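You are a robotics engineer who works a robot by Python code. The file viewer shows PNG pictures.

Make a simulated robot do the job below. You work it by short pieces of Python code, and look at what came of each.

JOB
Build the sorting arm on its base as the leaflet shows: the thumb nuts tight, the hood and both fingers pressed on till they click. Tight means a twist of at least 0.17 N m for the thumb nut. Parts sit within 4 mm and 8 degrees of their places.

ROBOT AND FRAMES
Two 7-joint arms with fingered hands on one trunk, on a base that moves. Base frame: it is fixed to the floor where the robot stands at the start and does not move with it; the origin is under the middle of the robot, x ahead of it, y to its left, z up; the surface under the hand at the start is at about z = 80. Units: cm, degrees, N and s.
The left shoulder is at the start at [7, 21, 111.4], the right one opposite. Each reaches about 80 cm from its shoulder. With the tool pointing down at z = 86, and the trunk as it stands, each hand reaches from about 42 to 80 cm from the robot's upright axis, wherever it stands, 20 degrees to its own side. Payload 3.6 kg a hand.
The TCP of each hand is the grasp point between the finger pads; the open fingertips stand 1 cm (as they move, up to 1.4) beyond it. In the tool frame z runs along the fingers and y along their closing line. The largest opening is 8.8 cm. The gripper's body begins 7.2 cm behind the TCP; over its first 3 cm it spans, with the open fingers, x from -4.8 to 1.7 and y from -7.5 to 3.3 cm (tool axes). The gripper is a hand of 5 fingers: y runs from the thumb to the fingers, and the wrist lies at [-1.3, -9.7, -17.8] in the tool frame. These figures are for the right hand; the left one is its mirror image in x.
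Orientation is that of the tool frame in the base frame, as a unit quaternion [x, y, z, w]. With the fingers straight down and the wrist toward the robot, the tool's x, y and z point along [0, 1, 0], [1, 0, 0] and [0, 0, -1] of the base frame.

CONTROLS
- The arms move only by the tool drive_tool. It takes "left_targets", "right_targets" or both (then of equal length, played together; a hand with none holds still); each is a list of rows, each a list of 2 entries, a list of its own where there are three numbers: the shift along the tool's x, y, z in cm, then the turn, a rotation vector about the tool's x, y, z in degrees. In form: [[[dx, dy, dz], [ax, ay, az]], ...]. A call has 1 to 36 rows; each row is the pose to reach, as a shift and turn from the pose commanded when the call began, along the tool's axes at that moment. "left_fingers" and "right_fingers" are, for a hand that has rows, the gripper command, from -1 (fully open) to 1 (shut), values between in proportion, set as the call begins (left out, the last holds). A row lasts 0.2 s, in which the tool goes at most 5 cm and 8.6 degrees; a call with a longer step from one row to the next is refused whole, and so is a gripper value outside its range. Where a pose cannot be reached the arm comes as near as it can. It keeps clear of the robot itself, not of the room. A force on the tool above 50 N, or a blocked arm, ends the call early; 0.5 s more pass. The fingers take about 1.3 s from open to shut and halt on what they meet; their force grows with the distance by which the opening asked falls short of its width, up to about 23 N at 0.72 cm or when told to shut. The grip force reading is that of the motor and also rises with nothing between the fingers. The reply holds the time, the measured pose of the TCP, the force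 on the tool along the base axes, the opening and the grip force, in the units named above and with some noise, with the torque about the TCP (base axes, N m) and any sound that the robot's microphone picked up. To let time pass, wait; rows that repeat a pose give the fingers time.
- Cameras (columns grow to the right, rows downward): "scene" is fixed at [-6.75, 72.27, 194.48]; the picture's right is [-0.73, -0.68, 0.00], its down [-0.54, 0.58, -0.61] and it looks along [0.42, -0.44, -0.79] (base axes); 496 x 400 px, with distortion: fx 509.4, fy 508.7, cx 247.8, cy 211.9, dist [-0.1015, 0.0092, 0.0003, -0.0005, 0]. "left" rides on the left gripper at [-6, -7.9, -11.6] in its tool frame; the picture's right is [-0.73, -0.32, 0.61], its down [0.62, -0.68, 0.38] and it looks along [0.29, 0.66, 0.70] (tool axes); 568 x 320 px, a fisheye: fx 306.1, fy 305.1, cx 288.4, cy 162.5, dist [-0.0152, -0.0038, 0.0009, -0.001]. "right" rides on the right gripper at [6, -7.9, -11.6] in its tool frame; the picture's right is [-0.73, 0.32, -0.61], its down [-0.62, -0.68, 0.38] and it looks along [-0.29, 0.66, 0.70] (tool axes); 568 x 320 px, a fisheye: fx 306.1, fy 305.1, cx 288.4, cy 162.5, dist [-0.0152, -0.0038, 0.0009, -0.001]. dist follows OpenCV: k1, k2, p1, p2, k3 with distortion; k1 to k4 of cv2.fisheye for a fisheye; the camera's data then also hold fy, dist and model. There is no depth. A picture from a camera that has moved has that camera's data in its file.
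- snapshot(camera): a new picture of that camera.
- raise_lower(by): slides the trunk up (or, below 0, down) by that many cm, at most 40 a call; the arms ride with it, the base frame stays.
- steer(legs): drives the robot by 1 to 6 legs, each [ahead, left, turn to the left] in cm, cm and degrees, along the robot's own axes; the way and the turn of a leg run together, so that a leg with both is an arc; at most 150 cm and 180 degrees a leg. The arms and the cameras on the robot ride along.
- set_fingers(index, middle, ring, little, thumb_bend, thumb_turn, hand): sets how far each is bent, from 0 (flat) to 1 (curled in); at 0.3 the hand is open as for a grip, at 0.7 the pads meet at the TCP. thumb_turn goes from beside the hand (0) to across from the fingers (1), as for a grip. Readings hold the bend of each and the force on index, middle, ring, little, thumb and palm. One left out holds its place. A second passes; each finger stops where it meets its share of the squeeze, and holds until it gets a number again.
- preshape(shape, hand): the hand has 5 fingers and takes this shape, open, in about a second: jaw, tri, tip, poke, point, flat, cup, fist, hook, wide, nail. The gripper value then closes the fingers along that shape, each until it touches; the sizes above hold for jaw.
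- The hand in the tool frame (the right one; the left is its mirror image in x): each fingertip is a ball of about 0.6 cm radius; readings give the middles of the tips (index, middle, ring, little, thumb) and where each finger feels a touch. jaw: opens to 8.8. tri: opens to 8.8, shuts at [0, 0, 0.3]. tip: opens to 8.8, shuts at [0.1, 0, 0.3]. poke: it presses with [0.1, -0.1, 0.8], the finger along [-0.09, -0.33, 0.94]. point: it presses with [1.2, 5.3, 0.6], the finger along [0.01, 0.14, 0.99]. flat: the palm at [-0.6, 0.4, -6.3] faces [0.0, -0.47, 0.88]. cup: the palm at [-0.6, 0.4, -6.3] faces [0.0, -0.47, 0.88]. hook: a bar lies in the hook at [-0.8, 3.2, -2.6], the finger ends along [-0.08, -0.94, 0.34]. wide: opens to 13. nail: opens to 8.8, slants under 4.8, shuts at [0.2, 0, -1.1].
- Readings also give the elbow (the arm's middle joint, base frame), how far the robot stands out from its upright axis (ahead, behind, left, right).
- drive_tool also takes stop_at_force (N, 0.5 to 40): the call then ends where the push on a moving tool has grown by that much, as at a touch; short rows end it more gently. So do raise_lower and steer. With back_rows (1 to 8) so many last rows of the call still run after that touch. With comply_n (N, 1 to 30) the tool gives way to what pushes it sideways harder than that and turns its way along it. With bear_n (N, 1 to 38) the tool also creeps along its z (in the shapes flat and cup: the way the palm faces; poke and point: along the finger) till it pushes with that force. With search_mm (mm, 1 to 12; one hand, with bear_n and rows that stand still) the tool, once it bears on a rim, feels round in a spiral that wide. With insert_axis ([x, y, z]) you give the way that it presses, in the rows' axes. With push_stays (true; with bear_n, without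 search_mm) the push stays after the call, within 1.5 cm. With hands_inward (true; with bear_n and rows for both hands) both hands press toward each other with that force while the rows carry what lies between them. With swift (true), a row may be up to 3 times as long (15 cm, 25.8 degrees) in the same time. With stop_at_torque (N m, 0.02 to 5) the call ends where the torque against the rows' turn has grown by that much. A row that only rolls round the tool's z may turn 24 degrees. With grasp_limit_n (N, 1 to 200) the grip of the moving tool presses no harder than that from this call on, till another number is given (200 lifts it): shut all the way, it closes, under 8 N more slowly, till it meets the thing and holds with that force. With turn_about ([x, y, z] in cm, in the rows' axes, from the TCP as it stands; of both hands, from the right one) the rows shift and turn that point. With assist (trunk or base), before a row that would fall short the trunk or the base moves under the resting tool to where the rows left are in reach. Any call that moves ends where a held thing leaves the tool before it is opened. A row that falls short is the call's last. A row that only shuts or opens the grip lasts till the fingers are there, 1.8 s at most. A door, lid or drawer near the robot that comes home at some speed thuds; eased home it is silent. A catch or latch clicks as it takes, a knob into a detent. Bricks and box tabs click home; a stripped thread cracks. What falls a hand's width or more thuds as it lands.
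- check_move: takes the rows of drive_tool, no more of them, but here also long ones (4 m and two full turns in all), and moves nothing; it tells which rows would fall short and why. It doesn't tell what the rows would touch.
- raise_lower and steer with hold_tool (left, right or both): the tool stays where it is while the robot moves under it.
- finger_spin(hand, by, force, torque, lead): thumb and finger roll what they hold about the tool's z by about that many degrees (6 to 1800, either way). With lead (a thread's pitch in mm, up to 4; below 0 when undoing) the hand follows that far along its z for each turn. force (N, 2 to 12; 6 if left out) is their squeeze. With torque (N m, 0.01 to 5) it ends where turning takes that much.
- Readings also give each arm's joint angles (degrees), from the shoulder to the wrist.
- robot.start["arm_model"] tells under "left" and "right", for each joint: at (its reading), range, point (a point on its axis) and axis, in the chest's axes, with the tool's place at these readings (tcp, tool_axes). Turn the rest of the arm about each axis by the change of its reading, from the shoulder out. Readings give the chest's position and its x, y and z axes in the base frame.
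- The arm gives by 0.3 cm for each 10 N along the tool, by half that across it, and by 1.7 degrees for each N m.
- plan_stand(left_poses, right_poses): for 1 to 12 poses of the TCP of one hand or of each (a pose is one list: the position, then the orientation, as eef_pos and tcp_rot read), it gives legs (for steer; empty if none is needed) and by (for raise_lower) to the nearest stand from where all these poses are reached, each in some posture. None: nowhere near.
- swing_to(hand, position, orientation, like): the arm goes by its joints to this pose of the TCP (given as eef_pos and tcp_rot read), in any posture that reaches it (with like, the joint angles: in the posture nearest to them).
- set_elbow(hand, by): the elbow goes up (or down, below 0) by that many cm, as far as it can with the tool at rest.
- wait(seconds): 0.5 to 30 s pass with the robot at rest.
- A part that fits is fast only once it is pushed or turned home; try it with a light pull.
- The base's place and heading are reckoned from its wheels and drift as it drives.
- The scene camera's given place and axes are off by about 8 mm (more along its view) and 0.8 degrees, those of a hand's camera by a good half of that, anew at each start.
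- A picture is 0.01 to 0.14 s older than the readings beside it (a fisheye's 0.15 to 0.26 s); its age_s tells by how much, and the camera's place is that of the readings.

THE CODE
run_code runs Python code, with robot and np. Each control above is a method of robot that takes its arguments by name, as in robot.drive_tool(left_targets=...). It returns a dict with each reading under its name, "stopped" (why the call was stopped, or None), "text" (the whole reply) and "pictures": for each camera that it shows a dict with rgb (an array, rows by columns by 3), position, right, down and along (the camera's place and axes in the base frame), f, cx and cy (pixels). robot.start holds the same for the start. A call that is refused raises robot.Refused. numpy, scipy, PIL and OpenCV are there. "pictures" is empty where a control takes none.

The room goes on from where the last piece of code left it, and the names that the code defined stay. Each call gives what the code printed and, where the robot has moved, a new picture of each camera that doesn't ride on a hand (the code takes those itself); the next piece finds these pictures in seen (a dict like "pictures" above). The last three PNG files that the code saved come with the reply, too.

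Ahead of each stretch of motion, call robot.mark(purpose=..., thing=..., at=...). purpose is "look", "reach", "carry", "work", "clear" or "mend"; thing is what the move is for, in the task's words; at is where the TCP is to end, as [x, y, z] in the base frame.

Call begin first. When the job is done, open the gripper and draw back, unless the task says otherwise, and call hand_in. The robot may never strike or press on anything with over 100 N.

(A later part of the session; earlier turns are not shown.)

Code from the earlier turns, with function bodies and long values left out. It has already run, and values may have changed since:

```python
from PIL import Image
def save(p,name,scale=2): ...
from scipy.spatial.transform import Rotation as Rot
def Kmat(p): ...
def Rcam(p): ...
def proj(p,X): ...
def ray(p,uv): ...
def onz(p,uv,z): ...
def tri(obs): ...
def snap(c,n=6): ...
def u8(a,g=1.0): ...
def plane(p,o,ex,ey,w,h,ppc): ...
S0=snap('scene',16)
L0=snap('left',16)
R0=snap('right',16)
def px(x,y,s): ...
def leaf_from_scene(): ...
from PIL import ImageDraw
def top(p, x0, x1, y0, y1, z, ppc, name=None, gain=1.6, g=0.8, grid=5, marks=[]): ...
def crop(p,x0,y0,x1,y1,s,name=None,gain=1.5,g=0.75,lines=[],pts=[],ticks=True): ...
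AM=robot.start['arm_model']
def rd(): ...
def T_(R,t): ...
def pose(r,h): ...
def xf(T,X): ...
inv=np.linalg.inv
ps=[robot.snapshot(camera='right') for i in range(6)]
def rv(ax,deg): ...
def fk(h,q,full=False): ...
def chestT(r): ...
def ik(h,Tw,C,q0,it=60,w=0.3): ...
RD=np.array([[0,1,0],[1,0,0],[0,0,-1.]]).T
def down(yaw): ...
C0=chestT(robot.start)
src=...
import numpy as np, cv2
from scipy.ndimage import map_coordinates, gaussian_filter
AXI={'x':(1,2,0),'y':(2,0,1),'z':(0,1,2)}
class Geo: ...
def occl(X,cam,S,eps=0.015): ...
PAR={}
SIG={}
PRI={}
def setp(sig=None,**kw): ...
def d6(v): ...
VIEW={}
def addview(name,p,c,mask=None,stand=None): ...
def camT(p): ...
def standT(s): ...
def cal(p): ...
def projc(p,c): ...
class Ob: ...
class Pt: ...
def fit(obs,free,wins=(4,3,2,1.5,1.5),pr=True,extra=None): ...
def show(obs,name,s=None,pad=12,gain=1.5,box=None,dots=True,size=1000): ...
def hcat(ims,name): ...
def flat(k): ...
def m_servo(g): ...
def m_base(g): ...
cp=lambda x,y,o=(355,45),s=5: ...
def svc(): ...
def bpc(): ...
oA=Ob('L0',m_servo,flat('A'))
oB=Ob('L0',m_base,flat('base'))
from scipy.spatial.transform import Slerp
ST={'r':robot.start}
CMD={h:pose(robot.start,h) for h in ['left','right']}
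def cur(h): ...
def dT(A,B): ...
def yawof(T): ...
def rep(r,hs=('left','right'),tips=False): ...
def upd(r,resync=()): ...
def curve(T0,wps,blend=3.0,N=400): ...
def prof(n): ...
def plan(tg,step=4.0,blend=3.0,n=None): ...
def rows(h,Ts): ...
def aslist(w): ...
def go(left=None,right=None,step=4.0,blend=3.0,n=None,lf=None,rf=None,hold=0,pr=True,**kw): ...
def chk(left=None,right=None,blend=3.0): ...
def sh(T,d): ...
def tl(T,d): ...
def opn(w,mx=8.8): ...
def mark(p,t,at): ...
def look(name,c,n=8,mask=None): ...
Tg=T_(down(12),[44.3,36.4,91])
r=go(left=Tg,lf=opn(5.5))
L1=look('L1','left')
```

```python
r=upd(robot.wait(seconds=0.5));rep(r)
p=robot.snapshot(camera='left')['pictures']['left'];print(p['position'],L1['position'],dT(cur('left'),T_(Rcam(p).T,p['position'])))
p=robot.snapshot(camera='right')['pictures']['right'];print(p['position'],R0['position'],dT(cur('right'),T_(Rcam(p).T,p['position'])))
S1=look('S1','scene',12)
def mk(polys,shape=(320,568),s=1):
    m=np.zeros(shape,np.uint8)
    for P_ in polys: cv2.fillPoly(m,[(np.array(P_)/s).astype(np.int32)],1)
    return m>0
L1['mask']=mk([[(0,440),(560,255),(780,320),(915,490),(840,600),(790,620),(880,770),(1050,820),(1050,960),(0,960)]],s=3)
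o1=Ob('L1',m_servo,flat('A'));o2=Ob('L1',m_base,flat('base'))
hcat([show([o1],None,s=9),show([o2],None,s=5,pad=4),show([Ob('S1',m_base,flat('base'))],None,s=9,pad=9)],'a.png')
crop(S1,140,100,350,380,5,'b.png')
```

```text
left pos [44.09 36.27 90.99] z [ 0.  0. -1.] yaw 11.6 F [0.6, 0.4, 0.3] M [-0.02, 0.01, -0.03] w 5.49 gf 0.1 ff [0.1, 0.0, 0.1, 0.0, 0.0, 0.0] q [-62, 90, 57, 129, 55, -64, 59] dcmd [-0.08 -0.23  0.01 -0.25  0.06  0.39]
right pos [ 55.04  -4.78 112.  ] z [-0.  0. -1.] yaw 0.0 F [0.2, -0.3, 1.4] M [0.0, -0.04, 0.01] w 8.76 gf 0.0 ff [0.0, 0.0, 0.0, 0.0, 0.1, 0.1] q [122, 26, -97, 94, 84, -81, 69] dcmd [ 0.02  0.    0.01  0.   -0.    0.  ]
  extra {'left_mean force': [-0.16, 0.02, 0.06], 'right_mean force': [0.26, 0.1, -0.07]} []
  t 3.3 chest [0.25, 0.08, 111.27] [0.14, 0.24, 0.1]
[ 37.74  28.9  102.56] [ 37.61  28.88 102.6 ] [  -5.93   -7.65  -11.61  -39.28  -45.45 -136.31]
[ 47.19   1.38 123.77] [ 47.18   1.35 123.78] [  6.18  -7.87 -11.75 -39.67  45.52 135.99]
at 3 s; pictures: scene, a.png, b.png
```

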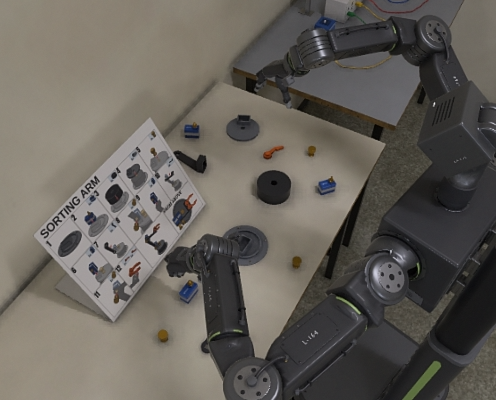

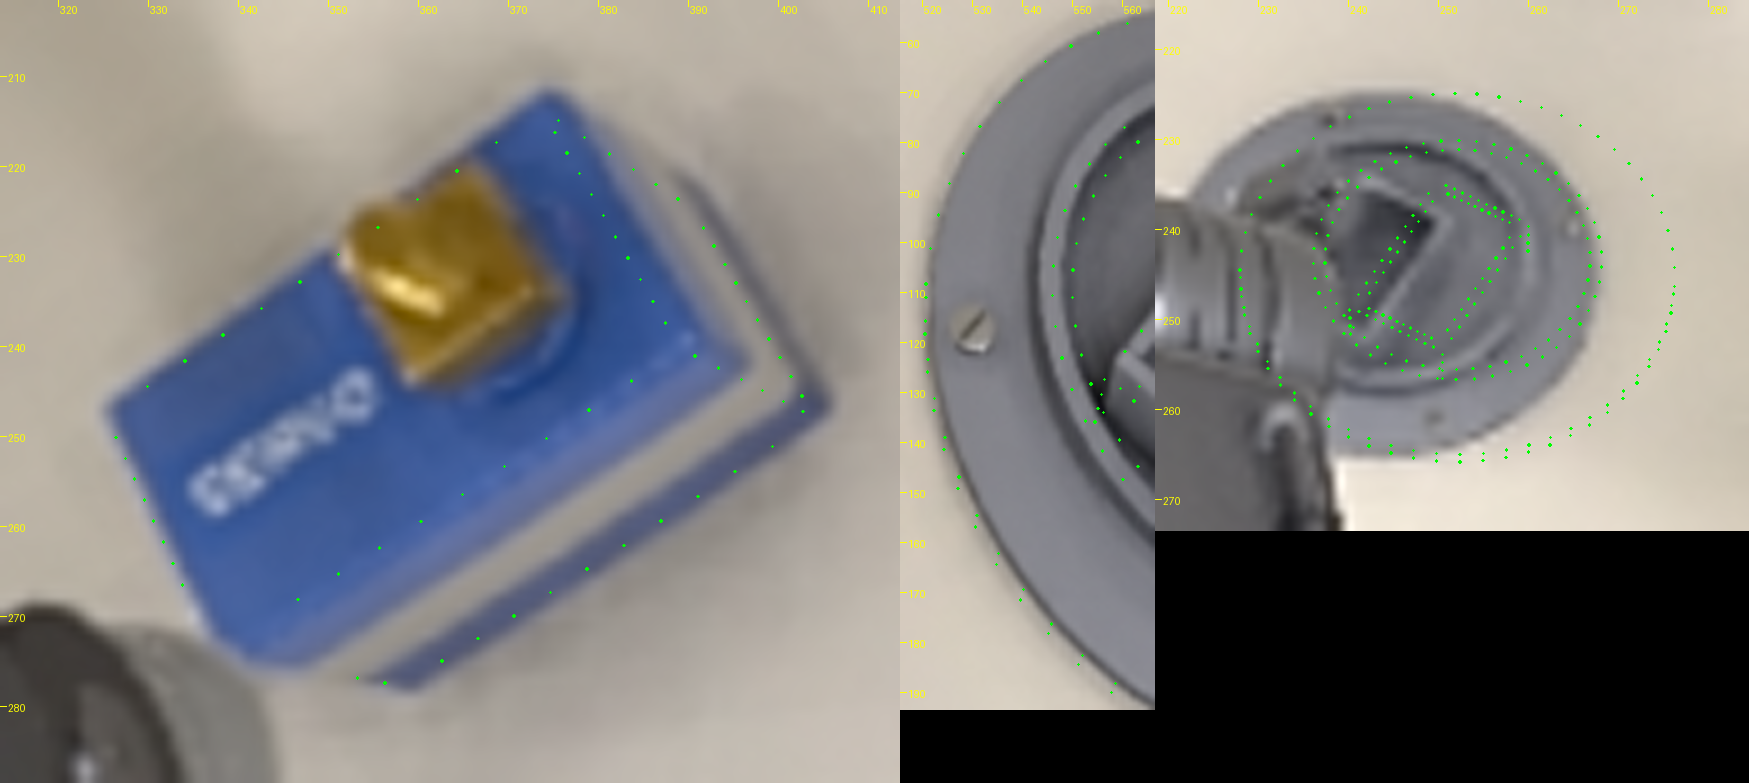

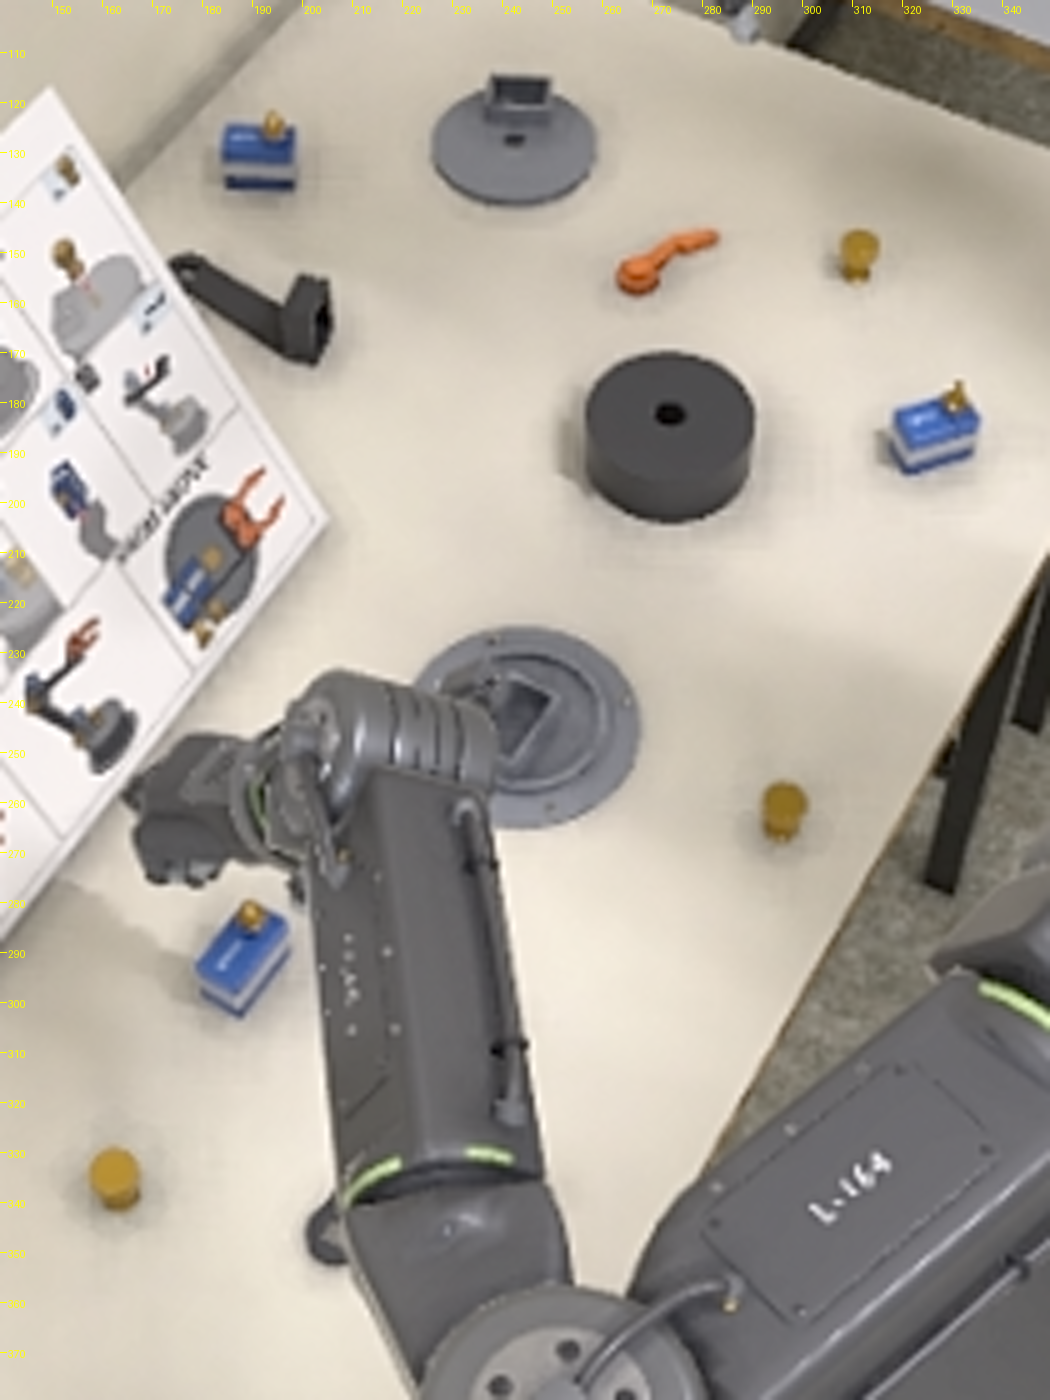

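```python
L1b=look('L1b','left',mask=L1['mask'])
# compare shift of the scene between L1 and L1b
for (x0,y0,x1,y1) in [(345,200,420,270),(270,10,390,110),(505,60,566,180),(250,130,310,200)]:
    a=L1['rgb'][y0:y1,x0:x1].mean(2).astype(np.float32);b=L1b['rgb'][y0:y1,x0:x1].mean(2).astype(np.float32)
    W=np.eye(2,3,dtype=np.float32);cv2.findTransformECC(a,b,W,cv2.MOTION_TRANSLATION)
    X=onz(L1,[(x0+x1)/2,(y0+y1)/2],83);print(W[:,2],proj(L1b,X)[0]-proj(L1,X)[0])
print(robot.snapshot(camera='left')['pictures']['left']['age_s'])
a=robot.snapshot(camera='left')['pictures']['left']['rgb'].astype(float);b=robot.snapshot(camera='left')['pictures']['left']['rgb'].astype(float);print('noise',(a-b).std())
```

```text
[-0.39  0.62] [0.29 0.87]
[-0.09  0.05] [-0.34 -0.13]
[0.43 0.88] [0.76 0.21]
[-0.04 -0.03] [-0.34  0.45]
0.225
noise 2.384100398012785
at 3 s; pictures: none, as the robot has not moved
```

```python
for k in ['v_L0','v_L1','v_L1b','v_R0']: SIG[k]=np.array([.05,.05,.05,.12,.12,.12])
setp(.5,hd=[4.6,4.4,0.8]);setp([3,3,1e-3],hood=[49.5,-3,0])
def m_hood(g):
    R,H,r=PAR['hd'];g.cyl([0,0,0],R,0,H,n=60);g.circ([0,0,H],r,n=20)
setp(.5,tt=[5.2,.6,.5]);setp(.5,tp=[-4.7,-1.7,-2.1,2.1,2.4,.25]);setp([3,3,20],turn=[75.5,-17,125])
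def m_turn(g):
    R,H,a=PAR['tt'];x0,x1,y0,y1,hp,t=PAR['tp'];g.cyl([0,0,0],R,0,H,n=60,ns=0);g.rect([-a,-a],[a,a],H,n=4)
    g.box([x0,y0,H],[x1,y1,hp],n=8,nv=4);g.rect([x0+t,y0+t],[x1-t,y1-t],hp,n=8)
setp([3,3,20],B=[40.5,-15,-120],C=[86,-4,-130])
cs=lambda x,y:cp(x,y,(140,100),5); cr=lambda x,y:cp(x,y,(70,85),6)
def W(k,f): return lambda:xf(flat(k)(),f())
def scr(i): return lambda:xf(flat('base')(),[PAR['scr'][0]*np.cos(np.radians(45+90*i)),PAR['scr'][0]*np.sin(np.radians(45+90*i)),PAR['scr'][1]])
setp([.5,.2],scr=[5.5,.5]); setp(.4,sh=[4.8])
sq=lambda:[PAR['sv'][3],0,PAR['sh'][0]]
def svb(sx,sy,top): return lambda:[sx*PAR['sv'][0]/2,sy*PAR['sv'][1]/2,PAR['sv'][2]*top]
pts=[Pt('L0',scr(0),cp(733,66)),Pt('L0',scr(1),cp(595,281)),Pt('L0',scr(2),cp(861,433)),Pt('L0',scr(3),cp(989,188)),Pt('L1b',scr(1),[530,118]),
 Pt('S1',scr(0),cs(491,641)),Pt('S1',scr(2),cs(550,807)),Pt('S1',scr(3),cs(627,702)),
 Pt('S1',W('hood',lambda:[0,0,PAR['hd'][1]]),cs(670,413)),Pt('R0',W('hood',lambda:[0,0,PAR['hd'][1]]),cr(307,1215)),
 Pt('S1',W('turn',lambda:[0,0,PAR['tt'][1]]),cs(514,139)),Pt('R0',W('turn',lambda:[0,0,PAR['tt'][1]]),cr(1130,744)),
 Pt('R0',W('turn',lambda:[[PAR['tp'][i],PAR['tp'][j],PAR['tp'][4]] for i,j in [(1,2),(0,2),(0,3),(1,3)]]),[cr(1197,661),cr(1277,663),cr(1298,797),cr(1220,802)],w=1),
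 Pt('S1',W('A',svb(-1,-1,0)),cs(239,1018)),Pt('S1',W('A',svb(-1,1,1)),cs(195,965)),Pt('L0',svc,[cp(70,763),cp(197,624),cp(265,685),cp(137,826),cp(181,863),cp(305,727)],w=1),
 Pt('L1b',W('A',svb(1,1,1)),[374.5,211]),Pt('L1b',W('A',svb(-1,1,1)),[325,247]),Pt('L1b',W('A',svb(1,-1,0)),[406,246.5]),Pt('L1b',W('A',svb(-1,-1,0)),[359.5,278.5]),
 Pt('S1',W('C',svb(-1,-1,0)),cs(224,190)),Pt('S1',W('C',svb(1,-1,0)),cs(297,191)),Pt('R0',W('C',svb(1,-1,0)),cr(908,318)),Pt('R0',W('C',svb(1,1,0)),cr(982,324)),Pt('R0',W('C',svb(-1,-1,0)),cr(893,190)),
 Pt('S1',W('B',svb(-1,-1,0)),cs(905,474)),Pt('S1',W('B',svb(1,-1,0)),cs(973,458)),]
setp(3,lBR=[62,13,80.3]);pts+=[Pt('S1',lambda:PAR['lBR'],cs(331,520),1),Pt('L0',lambda:PAR['lBR'],px(881,43,2),1),Pt('R0',lambda:PAR['lBR'],px(140,304,2),1)]
FREE=['cam_left','cam_right','cam_scene','zt','A','B','C','sv','base','scr','hood','hd','turn','tt','tp','lBR','v_L0','v_L1b','v_R0']
fit(pts,FREE,wins=(1,1))
R0['mask']=mk([[(570,300),(760,190),(1136,330),(1136,640),(430,640),(590,510),(660,400),(600,350)]],s=2)
S1['mask']=mk([[(150,255),(200,232),(240,238),(242,262),(255,345),(205,345),(198,282),(150,280)]],shape=(400,496))
oB0=[Ob(v,m_base,flat('base')) for v in ['L0','L1b','S1']];oA0=[Ob(v,m_servo,flat('A')) for v in ['L0','L1b','S1']]
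oH=[Ob(v,m_hood,flat('hood')) for v in ['R0','S1']];oT=[Ob(v,m_turn,flat('turn')) for v in ['R0','S1']]
hcat([show([o],None,size=450,pad=6) for o in oB0+oA0[1:2]],'a.png');hcat([show([o],None,size=450,pad=6) for o in oH+oT],'b.png')
```

```text
L0:2/0.08 L0:2/0.05 L0:2/0.13 L0:2/0.09 L1b:2/0.09 S1:2/0.56 S1:2/0.35 S1:2/0.63 S1:2/0.05 R0:2/0.02 S1:2/0.35 R0:2/0.19 R0:8/0.17 S1:2/0.26 S1:2/0.11 L0:12/0.28 L1b:2/0.07 L1b:2/0.17 L1b:2/0.10 L1b:2/0.18 S1:2/0.24 S1:2/0.28 R0:2/0.31 R0:2/0.29 R0:2/0.21 S1:2/0.12 S1:2/0.13 S1:2/0.37 L0:2/0.01 R0:2/0.19
  cam_left [-0.19  0.34  0.44  0.26 -0.03  0.32] +- [0.28 0.28 0.27 0.28 0.29 0.29]
  cam_right [ 0.37 -0.01  0.28  0.01  0.36 -0.32] +- [0.34 0.32 0.31 0.33 0.34 0.33]
  cam_scene [ 0.19 -0.12 -0.16 -0.26  0.69 -0.23] +- [0.67 0.68 0.76 0.28 0.29 0.34]
  zt [80.13] +- [0.24]
  A [ 44.31  36.77 -78.2 ] +- [0.29 0.29 0.56]
  B [  40.18  -14.37 -119.76] +- [0.38 0.46 3.18]
  C [  85.28   -3.07 -139.55] +- [0.47 0.41 1.5 ]
  sv [4.43 2.42 3.34 1.1 ] +- [0.05 0.06 0.11 0.5 ]
  base [ 44.42  16.33 -76.53] +- [0.3  0.32 0.43]
  scr [5.74 0.51] +- [0.05 0.19]
  hood [50.93 -3.02  0.  ] +- [0.34 0.36 0.  ]
  hd [4.6  4.38 0.8 ] +- [0.5  0.34 0.5 ]
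  turn [ 75.18 -15.95 126.87] +- [0.5  0.48 2.23]
  tt [5.2  0.82 0.5 ] +- [0.5  0.36 0.5 ]
  tp [-4.66 -1.7  -2.11  2.14  2.36  0.25] +- [0.31 0.3  0.21 0.19 0.38 0.5 ]
  lBR [61.79 13.8  80.82] +- [0.39 0.35 0.4 ]
at 3 s; pictures: a.png, b.png
```

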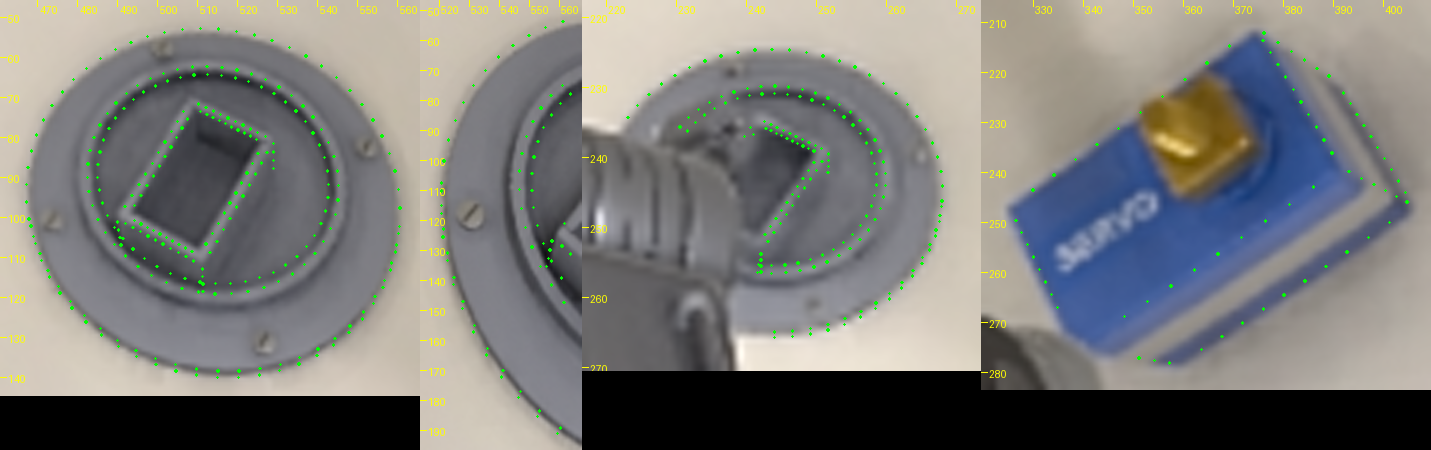

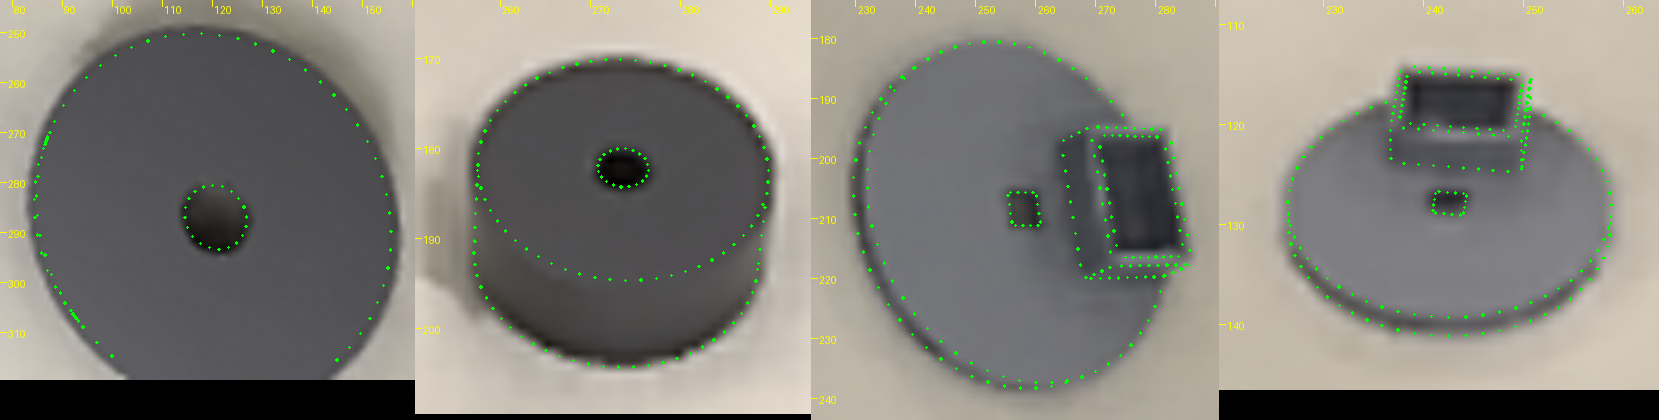

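```python
def boxsil(g,lo,hi,n=10):
    lo=np.array(lo,float);hi=np.array(hi,float);c=(lo+hi)/2
    for k in range(3):
        i,j=[a for a in range(3) if a!=k]
        for si in (0,1):
            for sj in (0,1):
                a=np.zeros(3);a[i]=(lo,hi)[si][i];a[j]=(lo,hi)[sj][j];b=a.copy();a[k]=lo[k];b[k]=hi[k]
                fi=(g.cam[i]-a[i])*(2*si-1)>0;fj=(g.cam[j]-a[j])*(2*sj-1)>0
                if fi==fj: a=c+(a-c)*.5;b=c+(b-c)*.5
                g.seg(a,b,n,m=.15)
    g.solid(lo,hi)
setp(.4,sb=[1.1,2.3])
def m_servo(g):
    L,Wd,H,e=PAR['sv'];boxsil(g,[-L/2,-Wd/2,0],[L/2,Wd/2,H])
    for z in PAR['sb']: g.rect([-L/2,-Wd/2],[L/2,Wd/2],z,n=6)
oA0=[Ob(v,m_servo,flat('A')) for v in ['L0','L1b']]
PAR['bs']=np.array([6.5,.5,4.45,4.1,1.1]);PRI['bs']=PAR['bs'].copy()
FREE=list(dict.fromkeys(FREE+['bs','bp','sb']))
for o in oB0+oH+oT:
    if o.v['c']=='scene': o.w=.4
for o in pts: o.wt=min(o.wt,1.5)
OBS=pts+oB0+oA0+oH+oT
fit(OBS,FREE,wins=(2.5,2,1.2,1.2))
hcat([show([o],None,size=600,pad=6) for o in oB0[:1]+oA0],'a.png')
```

```text
L0:2/0.19 L0:2/0.07 L0:2/0.09 L0:2/0.09 L1b:2/0.25 S1:2/0.54 S1:2/0.29 S1:2/0.77 S1:2/0.06 R0:2/0.05 S1:2/0.27 R0:2/0.09 R0:8/0.58 S1:2/0.29 S1:2/0.15 L0:12/0.42 L1b:2/0.24 L1b:2/0.18 L1b:2/0.64 L1b:2/0.42 S1:2/0.22 S1:2/0.28 R0:2/0.31 R0:2/0.27 R0:2/0.22 S1:2/0.12 S1:2/0.14 S1:2/0.37 L0:2/0.07 R0:2/0.15 L0:287/0.09 L1b:76/0.14 S1:175/0.19 L0:69/0.11 L1b:76/0.13 R0:88/0.11 S1:111/0.23 R0:184/0.19 S1:191/0.21
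  cam_left [-0.27  0.28  0.54  0.17  0.06  0.38] +- [0.26 0.26 0.25 0.24 0.24 0.25]
  cam_right [ 0.31  0.07  0.33  0.07  0.38 -0.29] +- [0.32 0.3  0.28 0.3  0.29 0.29]
  cam_scene [ 0.23 -0.1  -0.1  -0.27  0.68 -0.08] +- [0.65 0.64 0.66 0.26 0.28 0.31]
  zt [80.2] +- [0.23]
  A [ 44.3   36.81 -78.61] +- [0.27 0.26 0.46]
  B [  40.06  -14.2  -119.95] +- [0.37 0.43 4.19]
  C [  85.17   -3.05 -139.54] +- [0.42 0.39 1.94]
  sv [4.42 2.42 3.39 1.1 ] +- [0.03 0.04 0.08 0.5 ]
  base [ 44.47  16.35 -76.48] +- [0.28 0.28 0.42]
  scr [5.76 0.39] +- [0.04 0.07]
  hood [50.94 -3.04  0.  ] +- [0.31 0.33 0.  ]
  hd [4.84 4.11 0.9 ] +- [0.04 0.25 0.03]
  turn [ 75.12 -15.89 127.68] +- [0.4  0.41 1.27]
  tt [5.31 0.75 0.58] +- [0.05 0.09 0.04]
  tp [-4.26 -1.54 -1.85  1.94  2.64  0.1 ] +- [0.13 0.09 0.09 0.08 0.14 0.04]
  lBR [61.8  13.8  80.76] +- [0.36 0.33 0.36]
  bs [6.51 0.05 4.57 4.19 0.86] +- [0.03 0.05 0.03 0.02 0.05]
  bp [-3.66  1.54  1.59  2.05  0.33] +- [0.05 0.05 0.02 0.07 0.02]
  sb [1.   2.21] +- [0.07 0.07]
at 3 s; pictures: a.png
```

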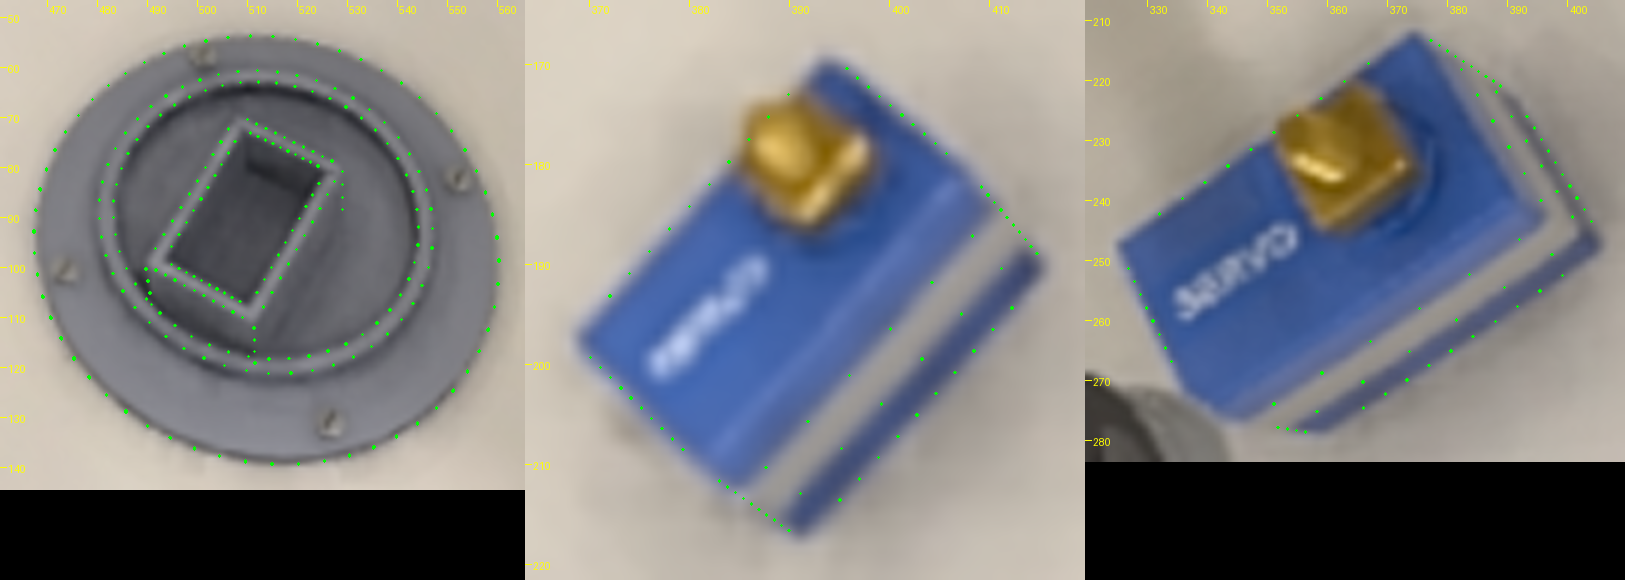

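```python
Tg=T_(down(11.4),[44.3,36.8,83.2])
mark('reach','servo',Tg)
r=go(left=Tg,lf=opn(4.4),step=2.5,hold=2);rep(r,['left'],True)
L2=look('L2','left')
o=Ob('L2',m_servo,flat('A'))
show([o],'a.png',box=(220,140,420,320),s=6)
```

```text
left pos [43.95 36.71 83.32] z [-0. -0. -1.] yaw 11.3 F [-0.4, 0.1, 0.5] M [-0.01, -0.02, -0.03] w 4.36 gf 0.1 ff [0.0, 0.0, 0.1, 0.0, 0.1, 0.1] q [-57, 94, 35, 126, 42, -52, 70] dcmd [-0.02 -0.36 -0.12  0.09 -0.07  0.12]
  extra {'left_mean force': [-0.09, 0.06, 0.05], 'right_mean force': [-0.05, 0.0, 0.02], "left joints allow a turn about the tool's z of": [190.0, -130.0]} []
  t 5.6 chest [0.26, 0.08, 111.27] [0.14, 0.24, 0.1]
left pos [43.95 36.71 83.32] z [-0. -0. -1.] yaw 11.3 F [-0.4, 0.1, 0.5] M [-0.01, -0.02, -0.03] w 4.36 gf 0.1 ff [0.0, 0.0, 0.1, 0.0, 0.1, 0.1] q [-57, 94, 35, 126, 42, -52, 70] dcmd [-0.02 -0.36 -0.12  0.09 -0.07  0.12]
  tips [[-0.75, 2.83, 0.35], [0.65, 2.79, 0.3], [2.07, -0.6, -4.68], [3.1, -0.66, -5.23], [0.07, -2.91, 0.16]] [0.5, 0.5, 0.95, 0.97, 0.5, 1.0]
  extra {'left_mean force': [-0.09, 0.06, 0.05], 'right_mean force': [-0.05, 0.0, 0.02], "left joints allow a turn about the tool's z of": [190.0, -130.0]} []
  t 5.6 chest [0.26, 0.08, 111.27] [0.14, 0.24, 0.1]
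at 6 s; pictures: scene, a.png
```

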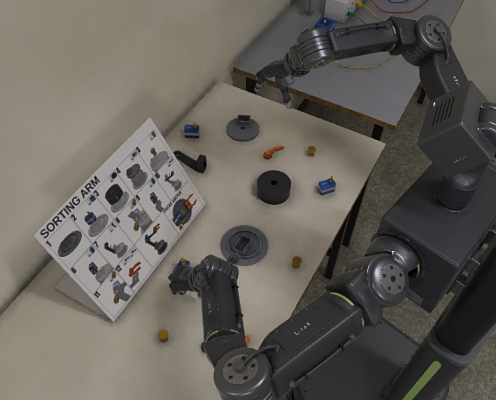

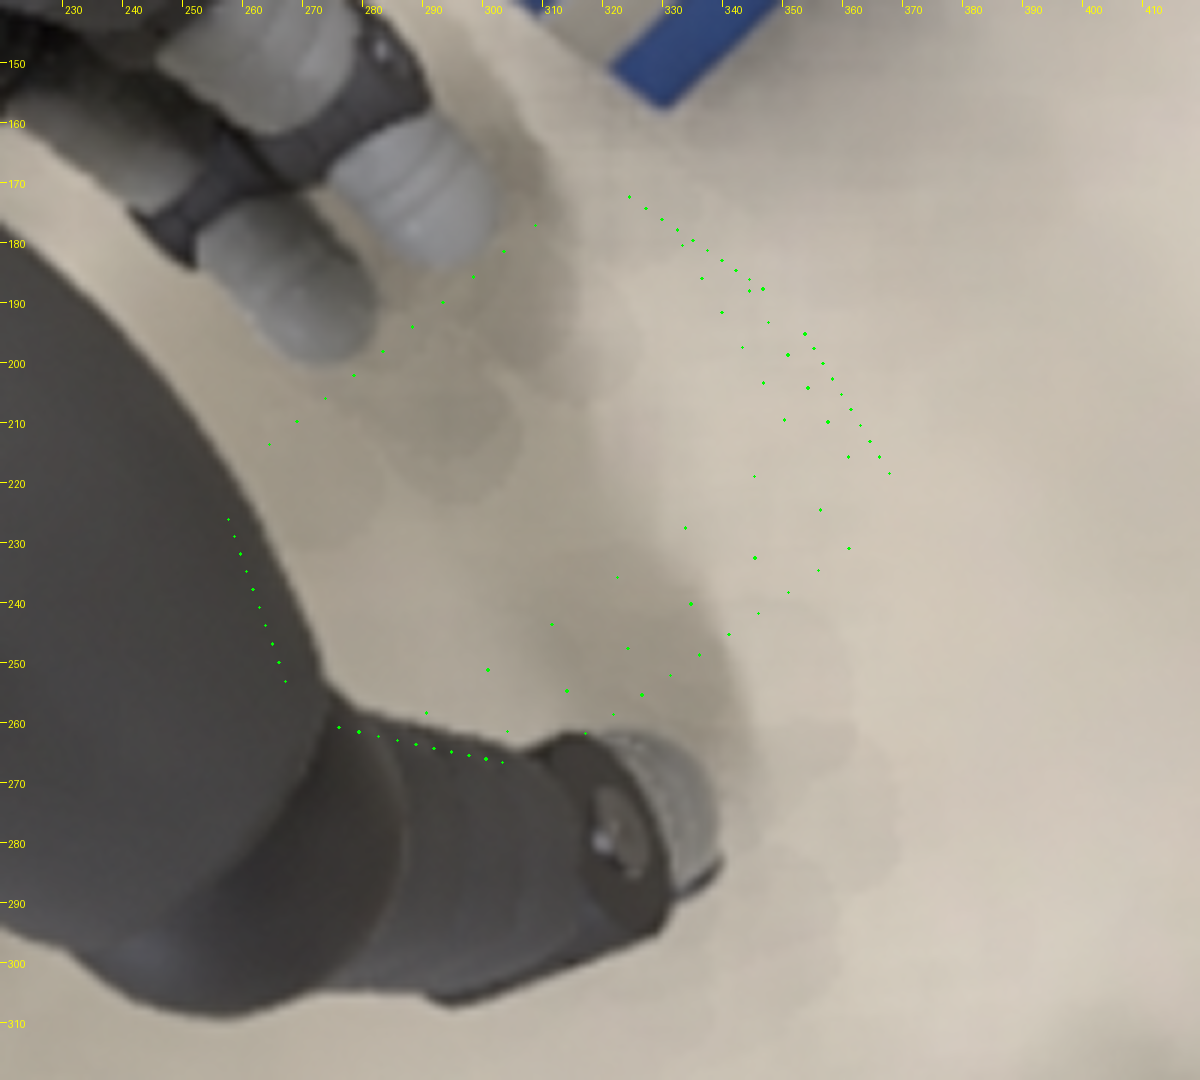

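```python
crop(L2,0,0,568,320,3,'a.png',gain=1.4)
S2=look('S2','scene',12)
hcat([crop(S1,140,220,290,380,6),crop(S2,140,220,290,380,6)],'b.png')
print(r['text']);print(L2['position'],L2['along'])
```

```text
time: 5.6
left_eef_pos: [43.95, 36.71, 83.32]
left_tcp_rot: [0.634, 0.773, -0.001, 0.0]
left_force: [-0.4, 0.1, 0.5]
left_mean force: [-0.09, 0.06, 0.05]
left_torque: [-0.01, -0.02, -0.03]
left_gripper_width: 4.36
left_gripper_force: 0.1
left_shape: tri
left_bend: [0.5, 0.5, 0.95, 0.97, 0.5, 1.0]
left_finger forces: [0.0, 0.0, 0.1, 0.0, 0.1, 0.1]
left_fingertips: [[-0.75, 2.83, 0.35], [0.65, 2.79, 0.3], [2.07, -0.6, -4.68], [3.1, -0.66, -5.23], [0.07, -2.91, 0.16]]
left_joint angles: [-57.1, 93.8, 35.3, 125.7, 41.7, -52.3, 69.8]
left_elbow: [11.54, 51.49, 111.12]
right_eef_pos: [55.04, -4.78, 112.0]
right_tcp_rot: [0.707, 0.707, 0.0, -0.001]
right_force: [-0.1, 0.1, 0.1]
right_mean force: [-0.05, 0.0, 0.02]
right_torque: [0.02, -0.02, -0.04]
right_gripper_width: 8.76
right_gripper_force: 0.0
right_shape: jaw
right_bend: [0.3, 0.3, 0.3, 0.3, 0.3, 0.97]
right_finger forces: [0.1, 0.0, 0.0, 0.1, 0.0, 0.0]
right_fingertips: [[0.55, 4.91, 0.19], [-0.92, 5.1, 0.24], [-2.28, 5.06, -0.05], [-3.57, 4.73, -1.64], [0.04, -5.02, 0.07]]
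right_joint angles: [121.6, 26.0, -96.9, 94.3, 84.3, -81.2, 69.0]
right_elbow: [31.72, -32.01, 125.96]
left joints allow a turn about the tool's z of: [190.0, -130.0]
trunk travel left (down, up): [-64.8, 29.2]
robot x, y, heading: [0.14, 0.24, 0.1]
stands out: [61.4, 26.7, 58.4, 38.3]
chest position: [0.26, 0.08, 111.27]
chest axes: [[1.0, 0.0, -0.0024], [0.0, 1.0, -0.0011], [0.0024, 0.0011, 1.0]]
[37.63 29.32 95.13] [ 0.59  0.41 -0.7 ]
at 6 s; pictures: a.png, b.png
```

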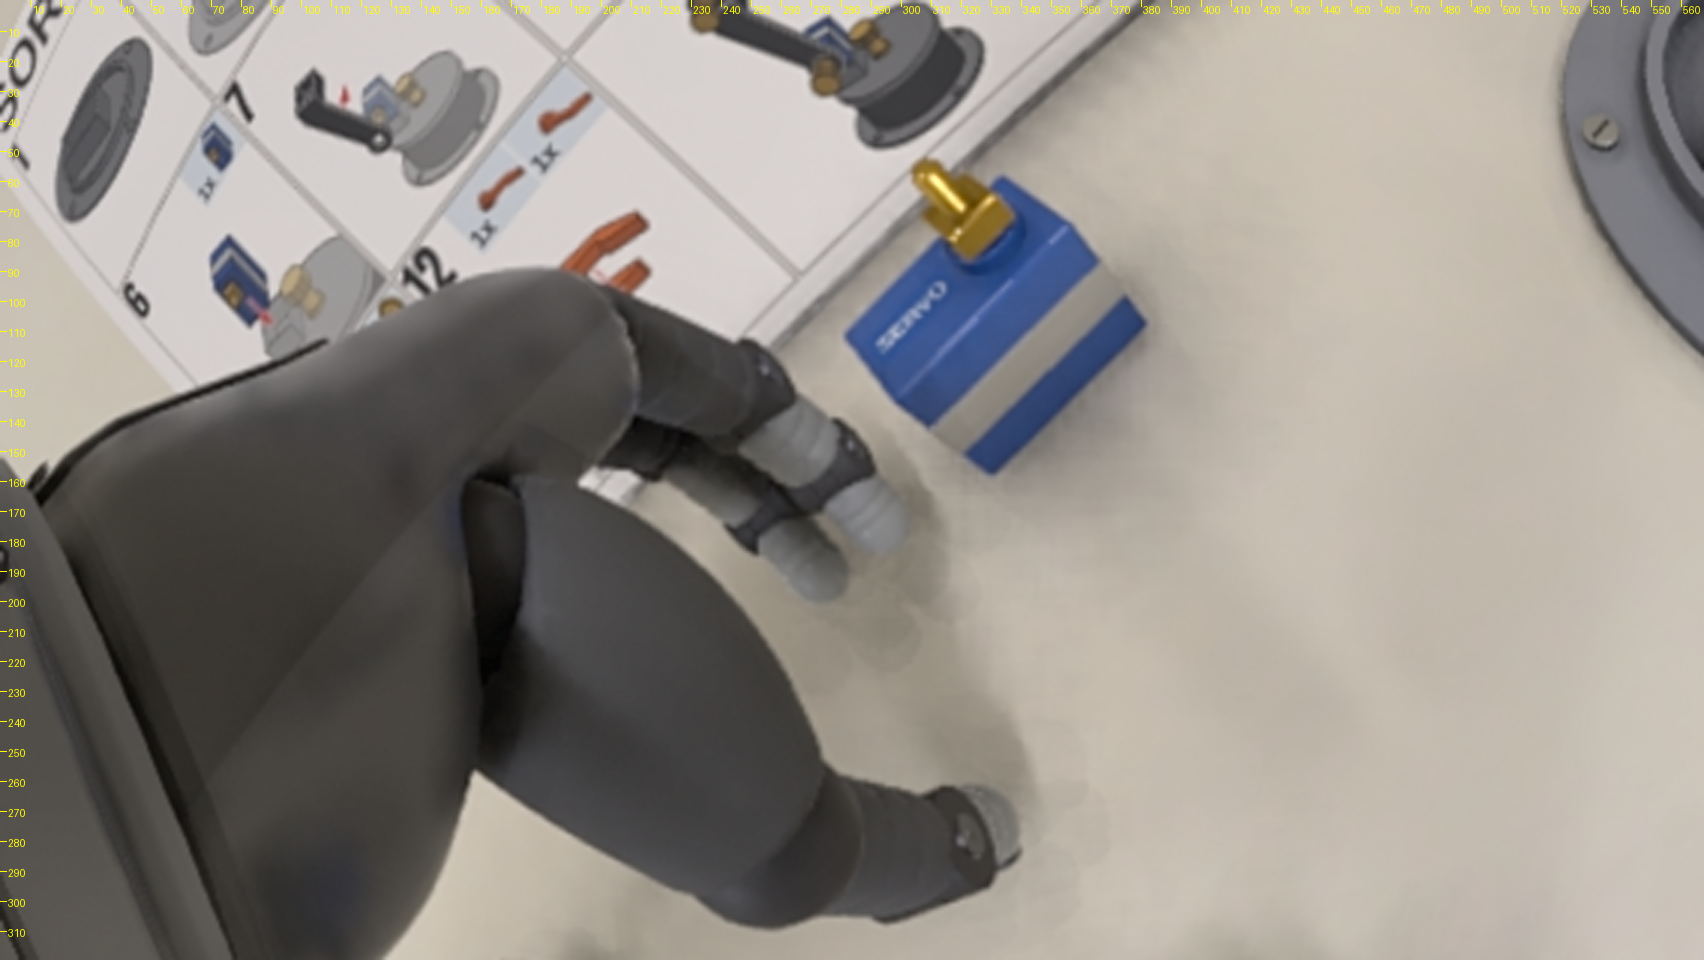

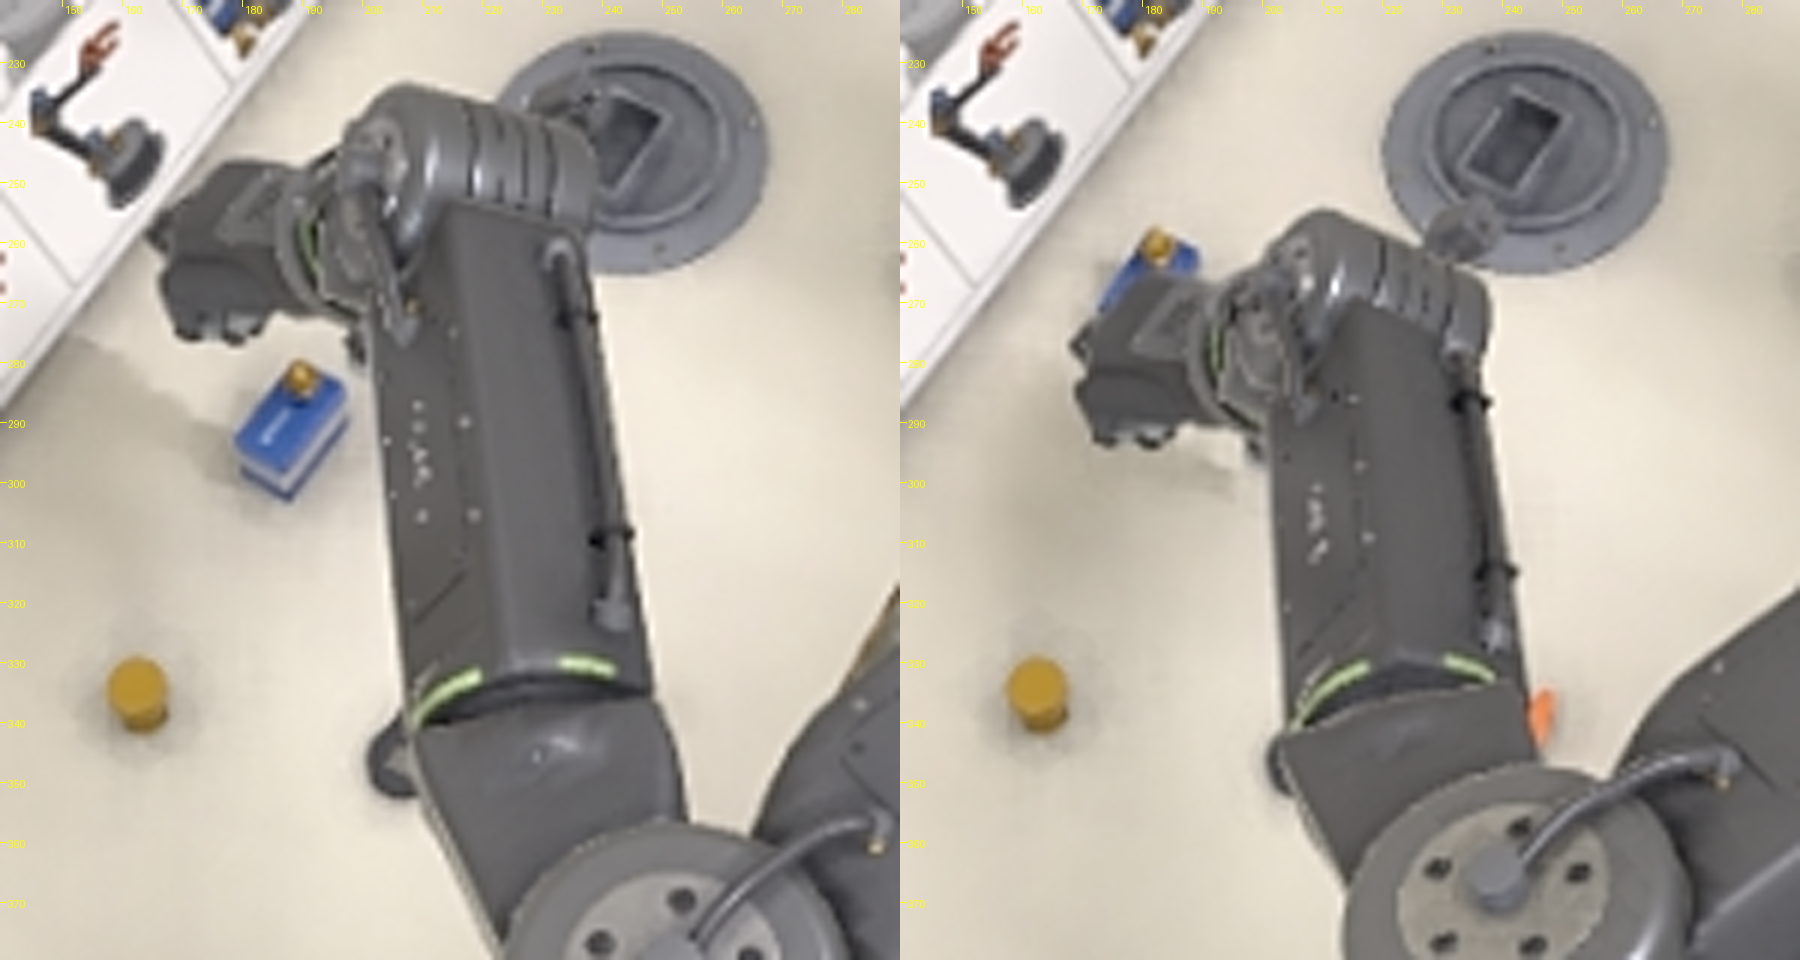

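```python
L2['mask']=mk([[(0,440),(560,255),(780,320),(925,500),(860,610),(790,620),(850,760),(1040,770),(1040,960),(0,960)]],s=3)
SIG['v_L2']=SIG['v_L0'].copy()
setp([3,3,20],A2=[50,35,-78])
setp(.3,sf=[.75,.3,.5,1.0,.28,2.2])  # boss r, boss h, square half, square top, stud r, stud top
def m_shaft(g):
    L,Wd,H,e=PAR['sv'];br,bh,a,sh_,r_,st=PAR['sf']
    g.box([e-a,-a,H+bh],[e+a,a,H+sh_],n=5,nv=3);g.cyl([e,0,0],r_,H+sh_,H+st-.15,caps=(0,0),ns=6)
def m_servo2(g): m_servo(g);m_shaft(g)
pA=[Pt('L2',W('A2',svb(-1,1,1)),px(845,335,3)),Pt('L2',W('A2',svb(1,1,1)),px(1002,175,3)),Pt('L2',W('A2',svb(1,-1,0)),px(1147,323,3)),Pt('L2',W('A2',svb(-1,-1,0)),px(992,476,3)),
    Pt('L2',W('A2',lambda:[PAR['sv'][3],0,PAR['sv'][2]+PAR['sf'][5]-.1]),px(925,170,3)),Pt('L1b',W('A',lambda:[PAR['sv'][3],0,PAR['sv'][2]+PAR['sf'][5]-.1]),[356,228.5]),Pt('L2',scr(1),px(1601,132,3))]
fit(pA,['A2','sf'],wins=(1,1))
S2['mask']=mk([[(165,275),(175,264),(200,263),(208,252),(226,257),(232,251),(242,256),(255,345),(205,345),(198,295),(165,295)]],shape=(400,496))
o2=[Ob('L2',m_servo2,flat('A2')),Ob('L2',m_base,flat('base')),Ob('S2',m_base,flat('base'),w=.4)]
OBS+=pA+o2;FREE+=['A2','sf','v_L2']
fit(OBS,FREE,wins=(3,2,1.2,1.2))
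hcat([show([o],None,size=800,pad=6) for o in o2[:2]],'a.png')
```

```text
L2:2/0.33 L2:2/0.45 L2:2/0.55 L2:2/0.55 L2:2/0.25 L1b:2/0.42 L2:2/3.17
  A2 [ 50.45  33.64 -73.3 ] +- [0.02 0.01 0.44]
  sf [0.75 0.3  0.5  1.   0.28 2.3 ] +- [0.3  0.3  0.3  0.3  0.3  0.03]
L0:2/0.17 L0:2/0.05 L0:2/0.22 L0:2/0.10 L1b:2/0.28 S1:2/0.56 S1:2/0.21 S1:2/0.83 S1:2/0.07 R0:2/0.04 S1:2/0.27 R0:2/0.09 R0:8/0.73 S1:2/0.27 S1:2/0.14 L0:12/0.49 L1b:2/0.27 L1b:2/0.24 L1b:2/0.72 L1b:2/0.65 S1:2/0.19 S1:2/0.30 R0:2/0.31 R0:2/0.25 R0:2/0.20 S1:2/0.13 S1:2/0.15 S1:2/0.32 L0:2/0.05 R0:2/0.19 L0:309/0.10 L1b:81/0.13 S1:192/0.18 L0:71/0.15 L1b:76/0.13 R0:87/0.10 S1:111/0.23 R0:181/0.17 S1:192/0.22 L2:2/0.25 L2:2/0.15 L2:2/0.11 L2:2/0.09 L2:2/0.17 L1b:2/0.30 L2:2/0.21 L2:116/0.17 L2:42/0.21 S2:271/0.20
  cam_left [-0.33  0.28  0.78  0.24  0.12  0.44] +- [0.25 0.26 0.24 0.22 0.2  0.23]
  cam_right [ 0.18 -0.    0.35  0.09  0.33 -0.22] +- [0.31 0.3  0.28 0.3  0.28 0.29]
  cam_scene [ 0.19 -0.14  0.35 -0.3   0.64  0.02] +- [0.64 0.63 0.61 0.26 0.27 0.31]
  zt [80.33] +- [0.22]
  A [ 44.4   36.81 -78.68] +- [0.26 0.25 0.45]
  B [  40.09  -13.87 -120.04] +- [0.36 0.4  4.18]
  C [  85.03   -2.84 -139.65] +- [0.4  0.38 1.94]
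  sv [4.41 2.41 3.33 1.07] +- [0.02 0.03 0.04 0.01]
  base [ 44.55  16.49 -76.61] +- [0.27 0.27 0.4 ]
  scr [5.71 0.37] +- [0.03 0.05]
  hood [50.95 -2.82  0.  ] +- [0.3  0.32 0.  ]
  hd [4.83 4.06 0.89] +- [0.04 0.25 0.03]
  turn [ 75.   -15.6  127.54] +- [0.38 0.39 1.24]
  tt [5.28 0.74 0.57] +- [0.05 0.09 0.04]
  tp [-4.2  -1.54 -1.8   1.89  2.65  0.07] +- [0.12 0.09 0.09 0.08 0.14 0.04]
  lBR [61.76 13.95 80.89] +- [0.35 0.31 0.35]
  bs [6.48 0.01 4.55 4.17 0.82] +- [0.03 0.03 0.02 0.02 0.03]
  bp [-3.64  1.53  1.58  2.    0.33] +- [0.04 0.05 0.02 0.06 0.02]
  sb [1.07 2.24] +- [0.03 0.03]
  A2 [ 50.27  33.75 -73.64] +- [0.26 0.26 0.47]
  sf [0.75 0.48 0.57 1.09 0.28 2.25] +- [0.3  0.04 0.01 0.03 0.02 0.04]
at 6 s; pictures: a.png
```

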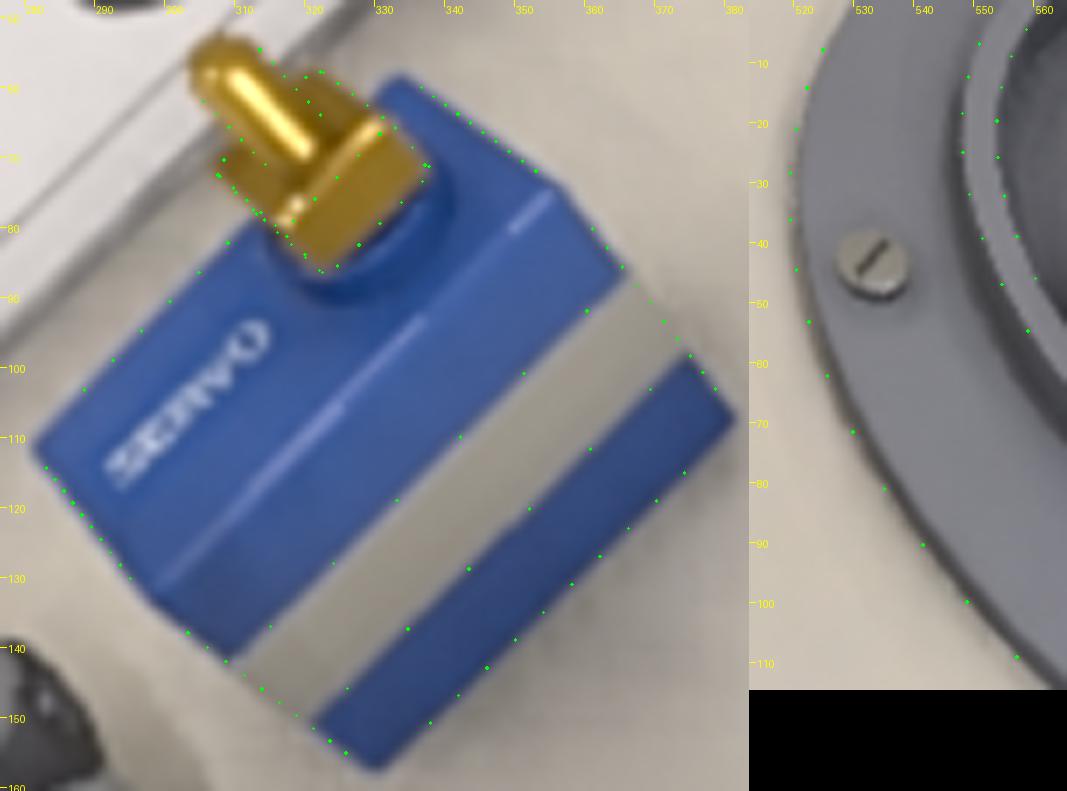

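```python
def sync(h,kp=1.0,kr=0.7):
    e=dT(CMD[h],cur(h));CMD[h]=CMD[h]@d6(np.r_[e[:3]*kp,e[3:]*kr])
sync('left')
Tg=T_(down(16.4),[50.27,33.75,83.3])
mark('mend','servo',Tg)
r=go(left=[sh(CMD['left'],[0,0,5.5]),sh(Tg,[0,0,6]),sh(Tg,[0,0,1.0]),Tg],lf=opn(5.0),step=2.2,blend=2,hold=1)
L3=look('L3','left')
o=Ob('L3',m_servo2,flat('A2'))
show([o],'a.png',box=(220,140,420,320),s=5)
```

```text
left pos [50.36 33.79 83.21] z [-0.  0. -1.] yaw 16.3 F [-1.0, -0.3, -0.7] M [-0.03, -0.04, 0.03] w 4.85 gf 0.1 ff [0.0, 0.0, 0.0, 0.1, 0.0, 0.1] q [-55, 120, 26, 116, 44, -46, 94] dcmd [0.01 0.1  0.09 0.07 0.09 0.14]
  extra {"left joints allow a turn about the tool's z of": [120.0, -80.0]} []
  t 8.3 chest [0.33, 0.19, 111.15] [0.14, 0.24, 0.1]
at 8 s; pictures: scene, a.png
```

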